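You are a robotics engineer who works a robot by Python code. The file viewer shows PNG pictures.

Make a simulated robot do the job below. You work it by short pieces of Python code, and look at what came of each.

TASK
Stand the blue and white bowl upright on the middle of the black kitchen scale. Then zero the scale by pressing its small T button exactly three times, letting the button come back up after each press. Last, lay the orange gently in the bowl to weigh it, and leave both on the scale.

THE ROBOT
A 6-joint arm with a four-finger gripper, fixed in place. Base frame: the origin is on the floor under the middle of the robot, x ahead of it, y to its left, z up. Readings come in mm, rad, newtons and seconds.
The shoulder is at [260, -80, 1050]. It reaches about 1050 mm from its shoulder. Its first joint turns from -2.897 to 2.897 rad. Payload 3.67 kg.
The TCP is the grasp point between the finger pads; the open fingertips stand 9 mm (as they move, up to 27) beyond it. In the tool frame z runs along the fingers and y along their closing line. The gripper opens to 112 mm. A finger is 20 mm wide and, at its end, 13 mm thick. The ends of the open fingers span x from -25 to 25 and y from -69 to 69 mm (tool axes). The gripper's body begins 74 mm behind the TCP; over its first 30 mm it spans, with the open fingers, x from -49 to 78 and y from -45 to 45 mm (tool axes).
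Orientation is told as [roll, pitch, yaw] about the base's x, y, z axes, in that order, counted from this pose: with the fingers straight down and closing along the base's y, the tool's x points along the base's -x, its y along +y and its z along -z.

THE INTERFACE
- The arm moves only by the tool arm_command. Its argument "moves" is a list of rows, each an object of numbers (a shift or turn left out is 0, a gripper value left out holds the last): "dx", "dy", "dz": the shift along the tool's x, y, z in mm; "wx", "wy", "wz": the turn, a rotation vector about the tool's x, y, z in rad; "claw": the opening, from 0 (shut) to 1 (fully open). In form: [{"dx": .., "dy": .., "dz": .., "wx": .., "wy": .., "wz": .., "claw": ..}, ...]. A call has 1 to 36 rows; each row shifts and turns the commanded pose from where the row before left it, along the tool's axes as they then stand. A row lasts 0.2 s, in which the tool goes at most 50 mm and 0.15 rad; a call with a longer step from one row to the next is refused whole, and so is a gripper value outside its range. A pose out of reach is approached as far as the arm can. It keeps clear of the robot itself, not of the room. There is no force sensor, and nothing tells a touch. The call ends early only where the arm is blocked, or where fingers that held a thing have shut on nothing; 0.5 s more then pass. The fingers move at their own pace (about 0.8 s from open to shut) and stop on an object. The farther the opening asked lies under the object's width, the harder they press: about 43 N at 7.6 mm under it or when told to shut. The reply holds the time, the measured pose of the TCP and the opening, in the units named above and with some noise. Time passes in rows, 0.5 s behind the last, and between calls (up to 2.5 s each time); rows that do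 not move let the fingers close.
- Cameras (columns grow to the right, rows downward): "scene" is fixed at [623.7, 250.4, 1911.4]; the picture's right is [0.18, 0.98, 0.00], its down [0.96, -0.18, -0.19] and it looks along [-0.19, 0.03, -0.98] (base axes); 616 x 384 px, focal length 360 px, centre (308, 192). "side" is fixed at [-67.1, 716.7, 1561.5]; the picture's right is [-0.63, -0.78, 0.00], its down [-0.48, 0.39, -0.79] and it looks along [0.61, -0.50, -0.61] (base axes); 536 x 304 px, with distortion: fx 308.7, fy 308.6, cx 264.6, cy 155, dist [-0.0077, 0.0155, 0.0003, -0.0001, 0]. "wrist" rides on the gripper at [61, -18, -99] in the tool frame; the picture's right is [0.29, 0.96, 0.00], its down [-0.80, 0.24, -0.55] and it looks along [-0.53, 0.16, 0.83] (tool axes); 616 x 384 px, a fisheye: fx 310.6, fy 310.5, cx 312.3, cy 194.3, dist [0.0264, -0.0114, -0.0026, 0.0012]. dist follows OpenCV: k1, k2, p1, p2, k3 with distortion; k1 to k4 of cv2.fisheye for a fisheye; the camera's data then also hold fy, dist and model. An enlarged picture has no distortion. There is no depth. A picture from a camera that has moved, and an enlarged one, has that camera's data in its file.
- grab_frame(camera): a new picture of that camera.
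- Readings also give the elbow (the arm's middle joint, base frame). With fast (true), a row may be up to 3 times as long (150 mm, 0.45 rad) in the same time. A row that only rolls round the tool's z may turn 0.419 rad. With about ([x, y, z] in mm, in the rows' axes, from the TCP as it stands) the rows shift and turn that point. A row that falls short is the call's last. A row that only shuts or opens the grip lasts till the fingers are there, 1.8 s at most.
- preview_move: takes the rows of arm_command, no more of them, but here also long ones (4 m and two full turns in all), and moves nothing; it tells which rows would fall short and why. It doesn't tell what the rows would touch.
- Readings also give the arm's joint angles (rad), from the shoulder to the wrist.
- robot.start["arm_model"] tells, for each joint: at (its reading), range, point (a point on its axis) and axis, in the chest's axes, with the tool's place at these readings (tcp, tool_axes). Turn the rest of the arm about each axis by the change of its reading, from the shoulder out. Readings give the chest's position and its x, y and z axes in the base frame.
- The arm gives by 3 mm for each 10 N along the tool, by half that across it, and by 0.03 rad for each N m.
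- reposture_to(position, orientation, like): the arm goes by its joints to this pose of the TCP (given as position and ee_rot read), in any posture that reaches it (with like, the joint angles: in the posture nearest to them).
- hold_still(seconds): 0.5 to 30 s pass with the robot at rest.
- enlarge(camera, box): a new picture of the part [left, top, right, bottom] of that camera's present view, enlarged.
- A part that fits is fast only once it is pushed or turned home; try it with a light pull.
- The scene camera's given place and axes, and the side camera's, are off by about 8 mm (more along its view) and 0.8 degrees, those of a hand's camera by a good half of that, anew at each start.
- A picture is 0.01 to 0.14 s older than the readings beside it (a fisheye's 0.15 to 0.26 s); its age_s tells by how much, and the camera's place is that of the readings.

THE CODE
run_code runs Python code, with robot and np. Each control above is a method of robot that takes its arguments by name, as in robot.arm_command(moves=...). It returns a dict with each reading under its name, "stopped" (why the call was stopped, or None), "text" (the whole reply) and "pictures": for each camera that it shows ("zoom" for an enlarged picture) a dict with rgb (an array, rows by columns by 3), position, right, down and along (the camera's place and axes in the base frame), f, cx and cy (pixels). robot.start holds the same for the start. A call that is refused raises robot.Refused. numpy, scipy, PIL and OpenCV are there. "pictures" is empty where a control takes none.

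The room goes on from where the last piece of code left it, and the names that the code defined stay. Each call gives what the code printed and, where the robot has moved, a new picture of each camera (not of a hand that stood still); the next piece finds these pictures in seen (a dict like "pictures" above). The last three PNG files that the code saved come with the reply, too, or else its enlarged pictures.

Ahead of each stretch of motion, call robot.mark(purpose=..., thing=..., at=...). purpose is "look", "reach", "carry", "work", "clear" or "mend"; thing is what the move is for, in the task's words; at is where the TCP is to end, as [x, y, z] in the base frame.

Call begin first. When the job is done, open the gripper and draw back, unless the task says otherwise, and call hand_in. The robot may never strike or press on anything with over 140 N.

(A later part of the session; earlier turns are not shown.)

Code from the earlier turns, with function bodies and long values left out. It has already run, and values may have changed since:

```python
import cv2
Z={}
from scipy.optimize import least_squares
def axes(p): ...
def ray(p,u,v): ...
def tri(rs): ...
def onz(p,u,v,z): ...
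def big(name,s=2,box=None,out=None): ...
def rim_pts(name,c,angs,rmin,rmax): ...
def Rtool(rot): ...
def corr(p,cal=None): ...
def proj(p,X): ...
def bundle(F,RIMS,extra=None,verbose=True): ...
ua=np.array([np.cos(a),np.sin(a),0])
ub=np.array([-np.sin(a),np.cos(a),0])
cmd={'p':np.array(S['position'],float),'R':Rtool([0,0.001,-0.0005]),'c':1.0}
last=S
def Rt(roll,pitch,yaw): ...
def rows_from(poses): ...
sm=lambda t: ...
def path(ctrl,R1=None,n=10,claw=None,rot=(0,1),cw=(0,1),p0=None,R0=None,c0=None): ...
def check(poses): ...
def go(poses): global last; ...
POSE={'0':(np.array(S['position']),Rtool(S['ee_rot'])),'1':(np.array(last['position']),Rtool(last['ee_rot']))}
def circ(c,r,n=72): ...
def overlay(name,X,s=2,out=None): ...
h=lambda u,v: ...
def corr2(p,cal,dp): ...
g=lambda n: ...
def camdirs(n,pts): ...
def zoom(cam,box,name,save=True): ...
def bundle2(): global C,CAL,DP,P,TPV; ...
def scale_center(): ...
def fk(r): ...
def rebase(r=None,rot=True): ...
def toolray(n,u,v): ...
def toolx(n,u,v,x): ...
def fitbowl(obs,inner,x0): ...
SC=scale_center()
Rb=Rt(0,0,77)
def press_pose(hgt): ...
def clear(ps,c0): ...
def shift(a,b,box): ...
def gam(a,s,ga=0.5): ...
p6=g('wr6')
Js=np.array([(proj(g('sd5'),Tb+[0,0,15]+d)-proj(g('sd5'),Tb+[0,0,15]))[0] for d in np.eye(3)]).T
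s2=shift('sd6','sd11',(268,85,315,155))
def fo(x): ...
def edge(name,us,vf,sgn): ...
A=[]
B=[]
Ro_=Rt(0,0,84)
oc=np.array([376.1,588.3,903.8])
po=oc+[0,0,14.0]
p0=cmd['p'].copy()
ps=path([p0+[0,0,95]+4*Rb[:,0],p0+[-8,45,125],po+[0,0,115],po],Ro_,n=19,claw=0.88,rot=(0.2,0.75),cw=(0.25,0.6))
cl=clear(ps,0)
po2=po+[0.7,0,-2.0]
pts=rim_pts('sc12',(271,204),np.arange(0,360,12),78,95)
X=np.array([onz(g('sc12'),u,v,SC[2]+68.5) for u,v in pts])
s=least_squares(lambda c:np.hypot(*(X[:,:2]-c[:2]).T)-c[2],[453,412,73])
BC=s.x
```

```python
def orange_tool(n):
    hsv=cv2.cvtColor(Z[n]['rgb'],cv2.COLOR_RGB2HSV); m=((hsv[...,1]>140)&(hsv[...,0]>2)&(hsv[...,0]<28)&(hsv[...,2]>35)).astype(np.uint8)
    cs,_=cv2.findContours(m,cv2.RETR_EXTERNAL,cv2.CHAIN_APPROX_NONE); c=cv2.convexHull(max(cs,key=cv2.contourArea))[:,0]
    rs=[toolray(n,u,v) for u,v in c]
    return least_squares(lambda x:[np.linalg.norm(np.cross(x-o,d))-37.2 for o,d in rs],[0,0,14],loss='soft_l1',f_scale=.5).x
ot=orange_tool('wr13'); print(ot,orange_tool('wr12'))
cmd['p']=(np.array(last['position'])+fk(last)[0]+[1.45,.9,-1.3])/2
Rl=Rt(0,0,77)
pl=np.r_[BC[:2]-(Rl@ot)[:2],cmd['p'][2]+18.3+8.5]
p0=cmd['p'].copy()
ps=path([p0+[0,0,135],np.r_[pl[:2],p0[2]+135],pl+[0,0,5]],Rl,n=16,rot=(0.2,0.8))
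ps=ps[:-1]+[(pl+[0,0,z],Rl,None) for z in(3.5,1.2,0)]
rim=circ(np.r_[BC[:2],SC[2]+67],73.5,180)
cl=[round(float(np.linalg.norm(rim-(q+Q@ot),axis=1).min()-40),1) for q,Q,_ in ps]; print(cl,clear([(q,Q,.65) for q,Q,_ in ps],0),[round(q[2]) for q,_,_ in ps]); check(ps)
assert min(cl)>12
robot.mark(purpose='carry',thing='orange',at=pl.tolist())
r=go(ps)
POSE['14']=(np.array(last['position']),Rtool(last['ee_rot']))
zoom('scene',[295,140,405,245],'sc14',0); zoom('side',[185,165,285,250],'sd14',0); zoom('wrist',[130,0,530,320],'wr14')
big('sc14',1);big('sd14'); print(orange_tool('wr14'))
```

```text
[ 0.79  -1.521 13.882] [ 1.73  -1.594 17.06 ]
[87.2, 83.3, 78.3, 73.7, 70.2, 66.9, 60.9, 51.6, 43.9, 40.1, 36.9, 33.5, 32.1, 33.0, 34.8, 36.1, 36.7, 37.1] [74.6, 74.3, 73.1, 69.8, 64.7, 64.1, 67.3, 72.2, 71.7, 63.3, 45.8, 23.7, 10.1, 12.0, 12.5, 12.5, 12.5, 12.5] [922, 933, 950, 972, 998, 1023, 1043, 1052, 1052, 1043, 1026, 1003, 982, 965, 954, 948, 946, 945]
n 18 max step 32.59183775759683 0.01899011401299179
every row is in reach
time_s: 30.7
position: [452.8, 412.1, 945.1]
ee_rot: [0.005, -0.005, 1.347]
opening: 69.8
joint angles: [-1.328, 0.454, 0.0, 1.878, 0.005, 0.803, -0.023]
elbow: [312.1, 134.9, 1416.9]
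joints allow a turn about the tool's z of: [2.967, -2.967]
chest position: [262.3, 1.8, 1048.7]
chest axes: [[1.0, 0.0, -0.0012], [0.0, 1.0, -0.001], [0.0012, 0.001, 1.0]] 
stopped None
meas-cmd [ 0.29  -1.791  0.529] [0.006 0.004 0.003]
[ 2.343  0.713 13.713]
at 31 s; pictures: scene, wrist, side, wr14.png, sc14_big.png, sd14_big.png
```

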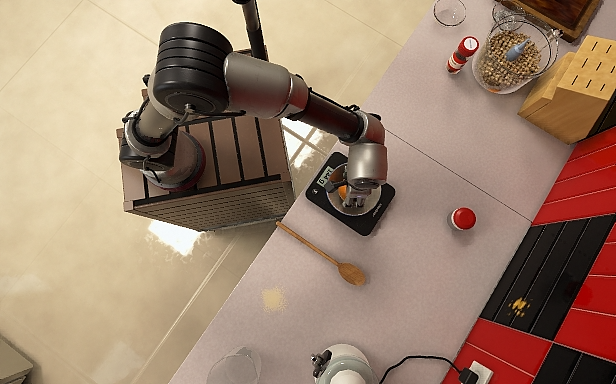

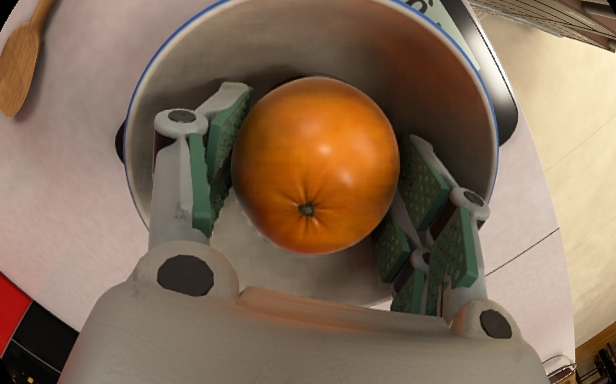

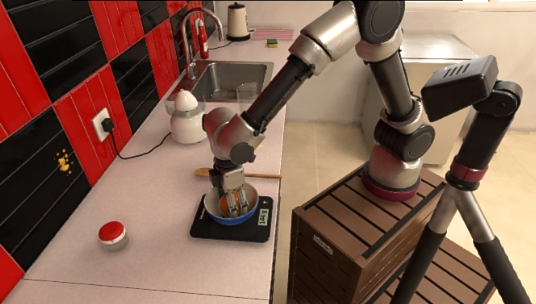

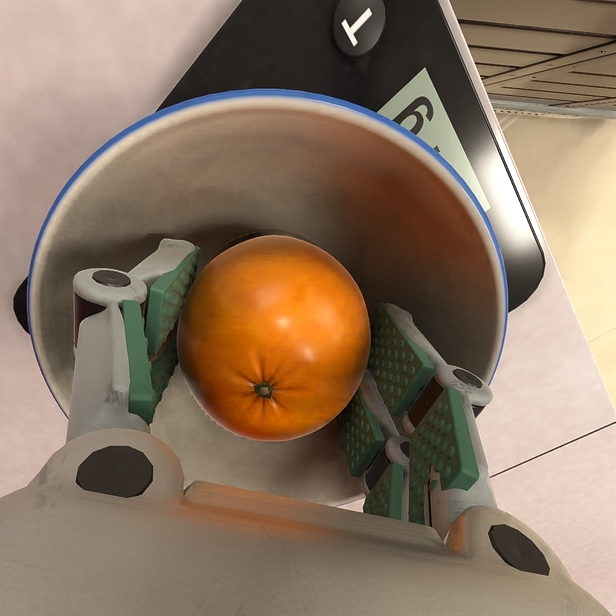

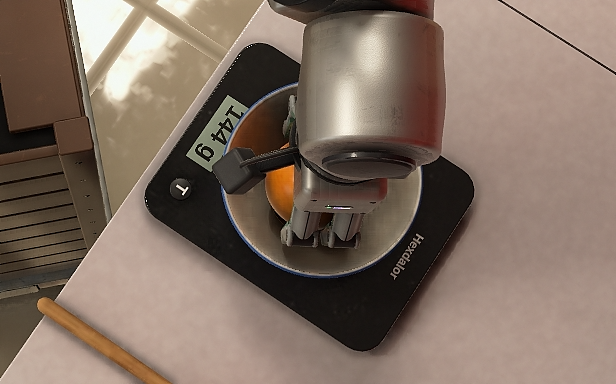

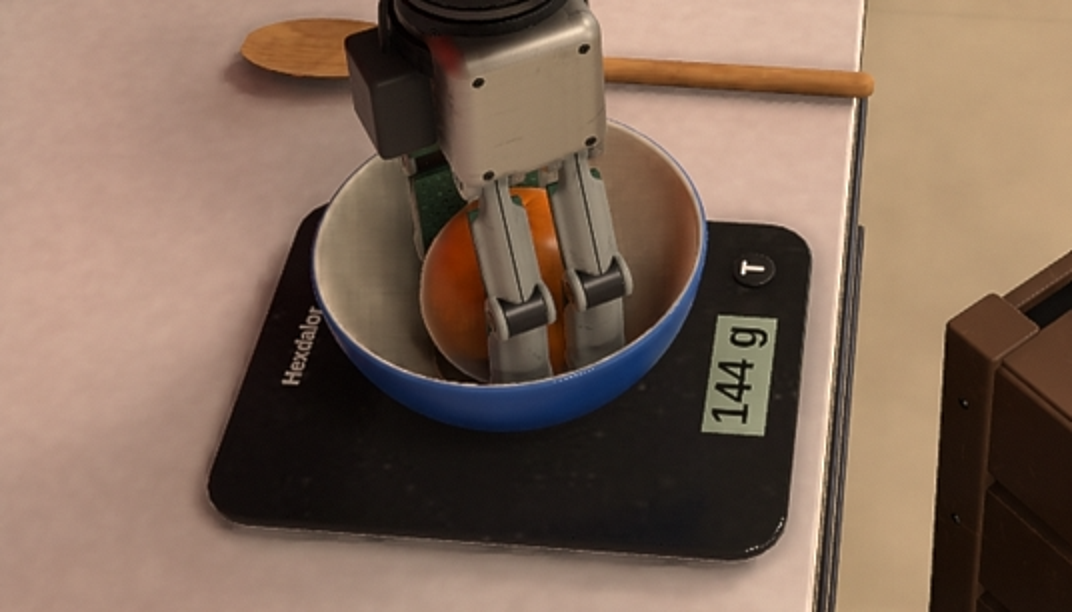

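```python
p0=cmd['p'].copy(); pe=p0+[-10,-45,170]
robot.mark(purpose='clear',thing='orange',at=pe.tolist())
ps=[(p0,Rl,0.725)]+path([p0+[0,0,70],p0+[0,0,120],pe],Rl,n=10,claw=1.0,c0=0.725,cw=(0.2,0.8))
r=go(ps)
POSE['15']=(np.array(last['position']),Rtool(last['ee_rot']))
zoom('scene',[295,140,405,245],'sc15'); zoom('side',[185,165,285,250],'sd15',0); overlay('sd15',circ(SC+[0,0,68.5],73.5))
```

```text
time_s: 33.7
position: [444.1, 365.7, 1113.9]
ee_rot: [0.007, -0.013, 1.348]
opening: 111.5
joint angles: [-1.323, 0.173, 0.0, 1.794, 0.005, 1.162, -0.026]
elbow: [288.3, 31.0, 1461.5]
joints allow a turn about the tool's z of: [2.967, -2.967]
chest position: [262.2, 1.5, 1048.7]
chest axes: [[1.0, 0.0, -0.0012], [0.0, 1.0, -0.0006], [0.0012, 0.0006, 1.0]] 
stopped None
meas-cmd [ 1.59  -3.191 -0.671] [0.014 0.004 0.004]
at 34 s; pictures: scene, wrist, side, sc15.png, sd15_ov.png
```

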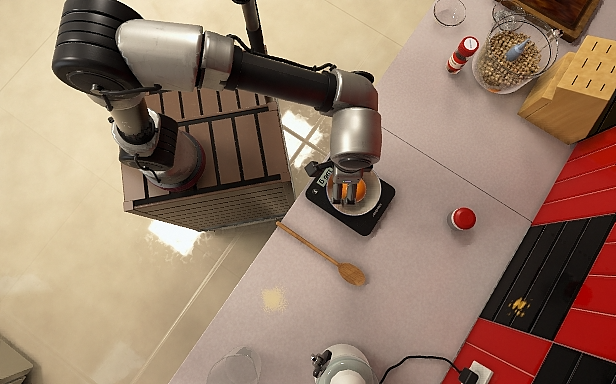

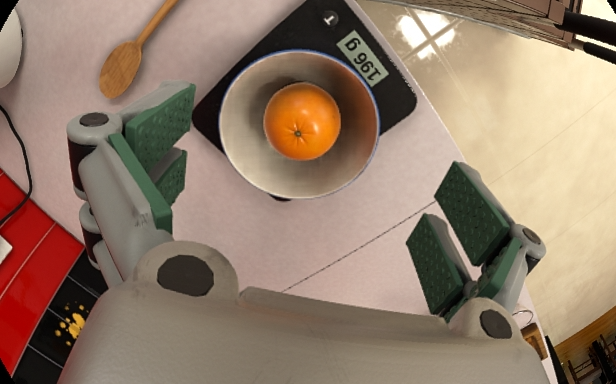

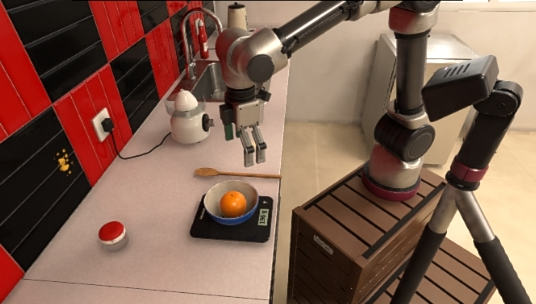

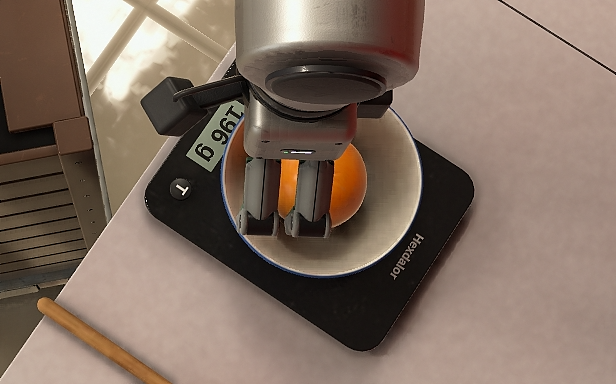

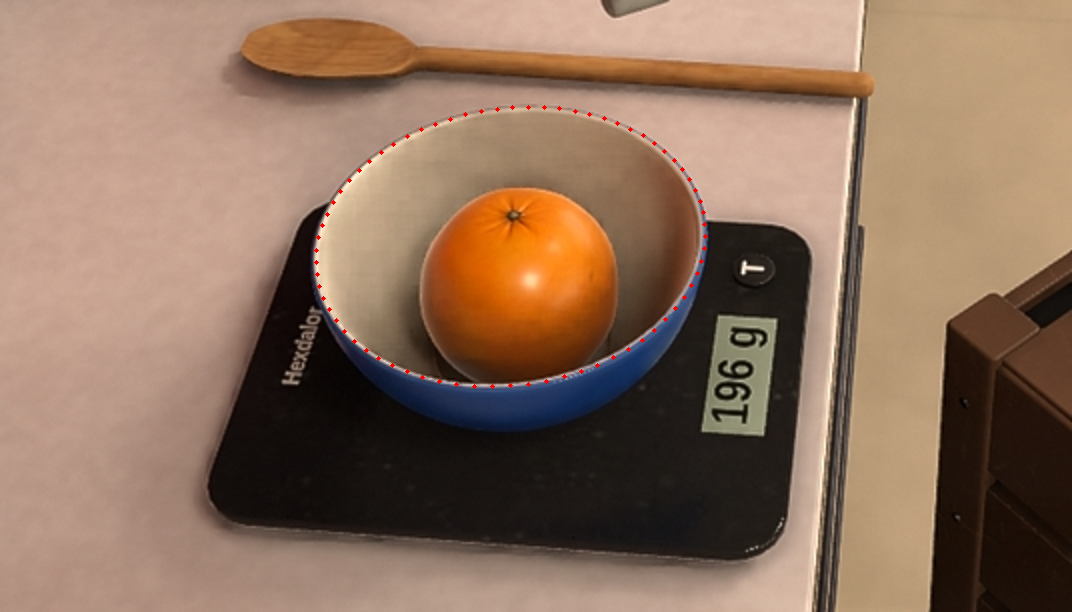

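Request:
hand_in()

```text
Handed in.
```

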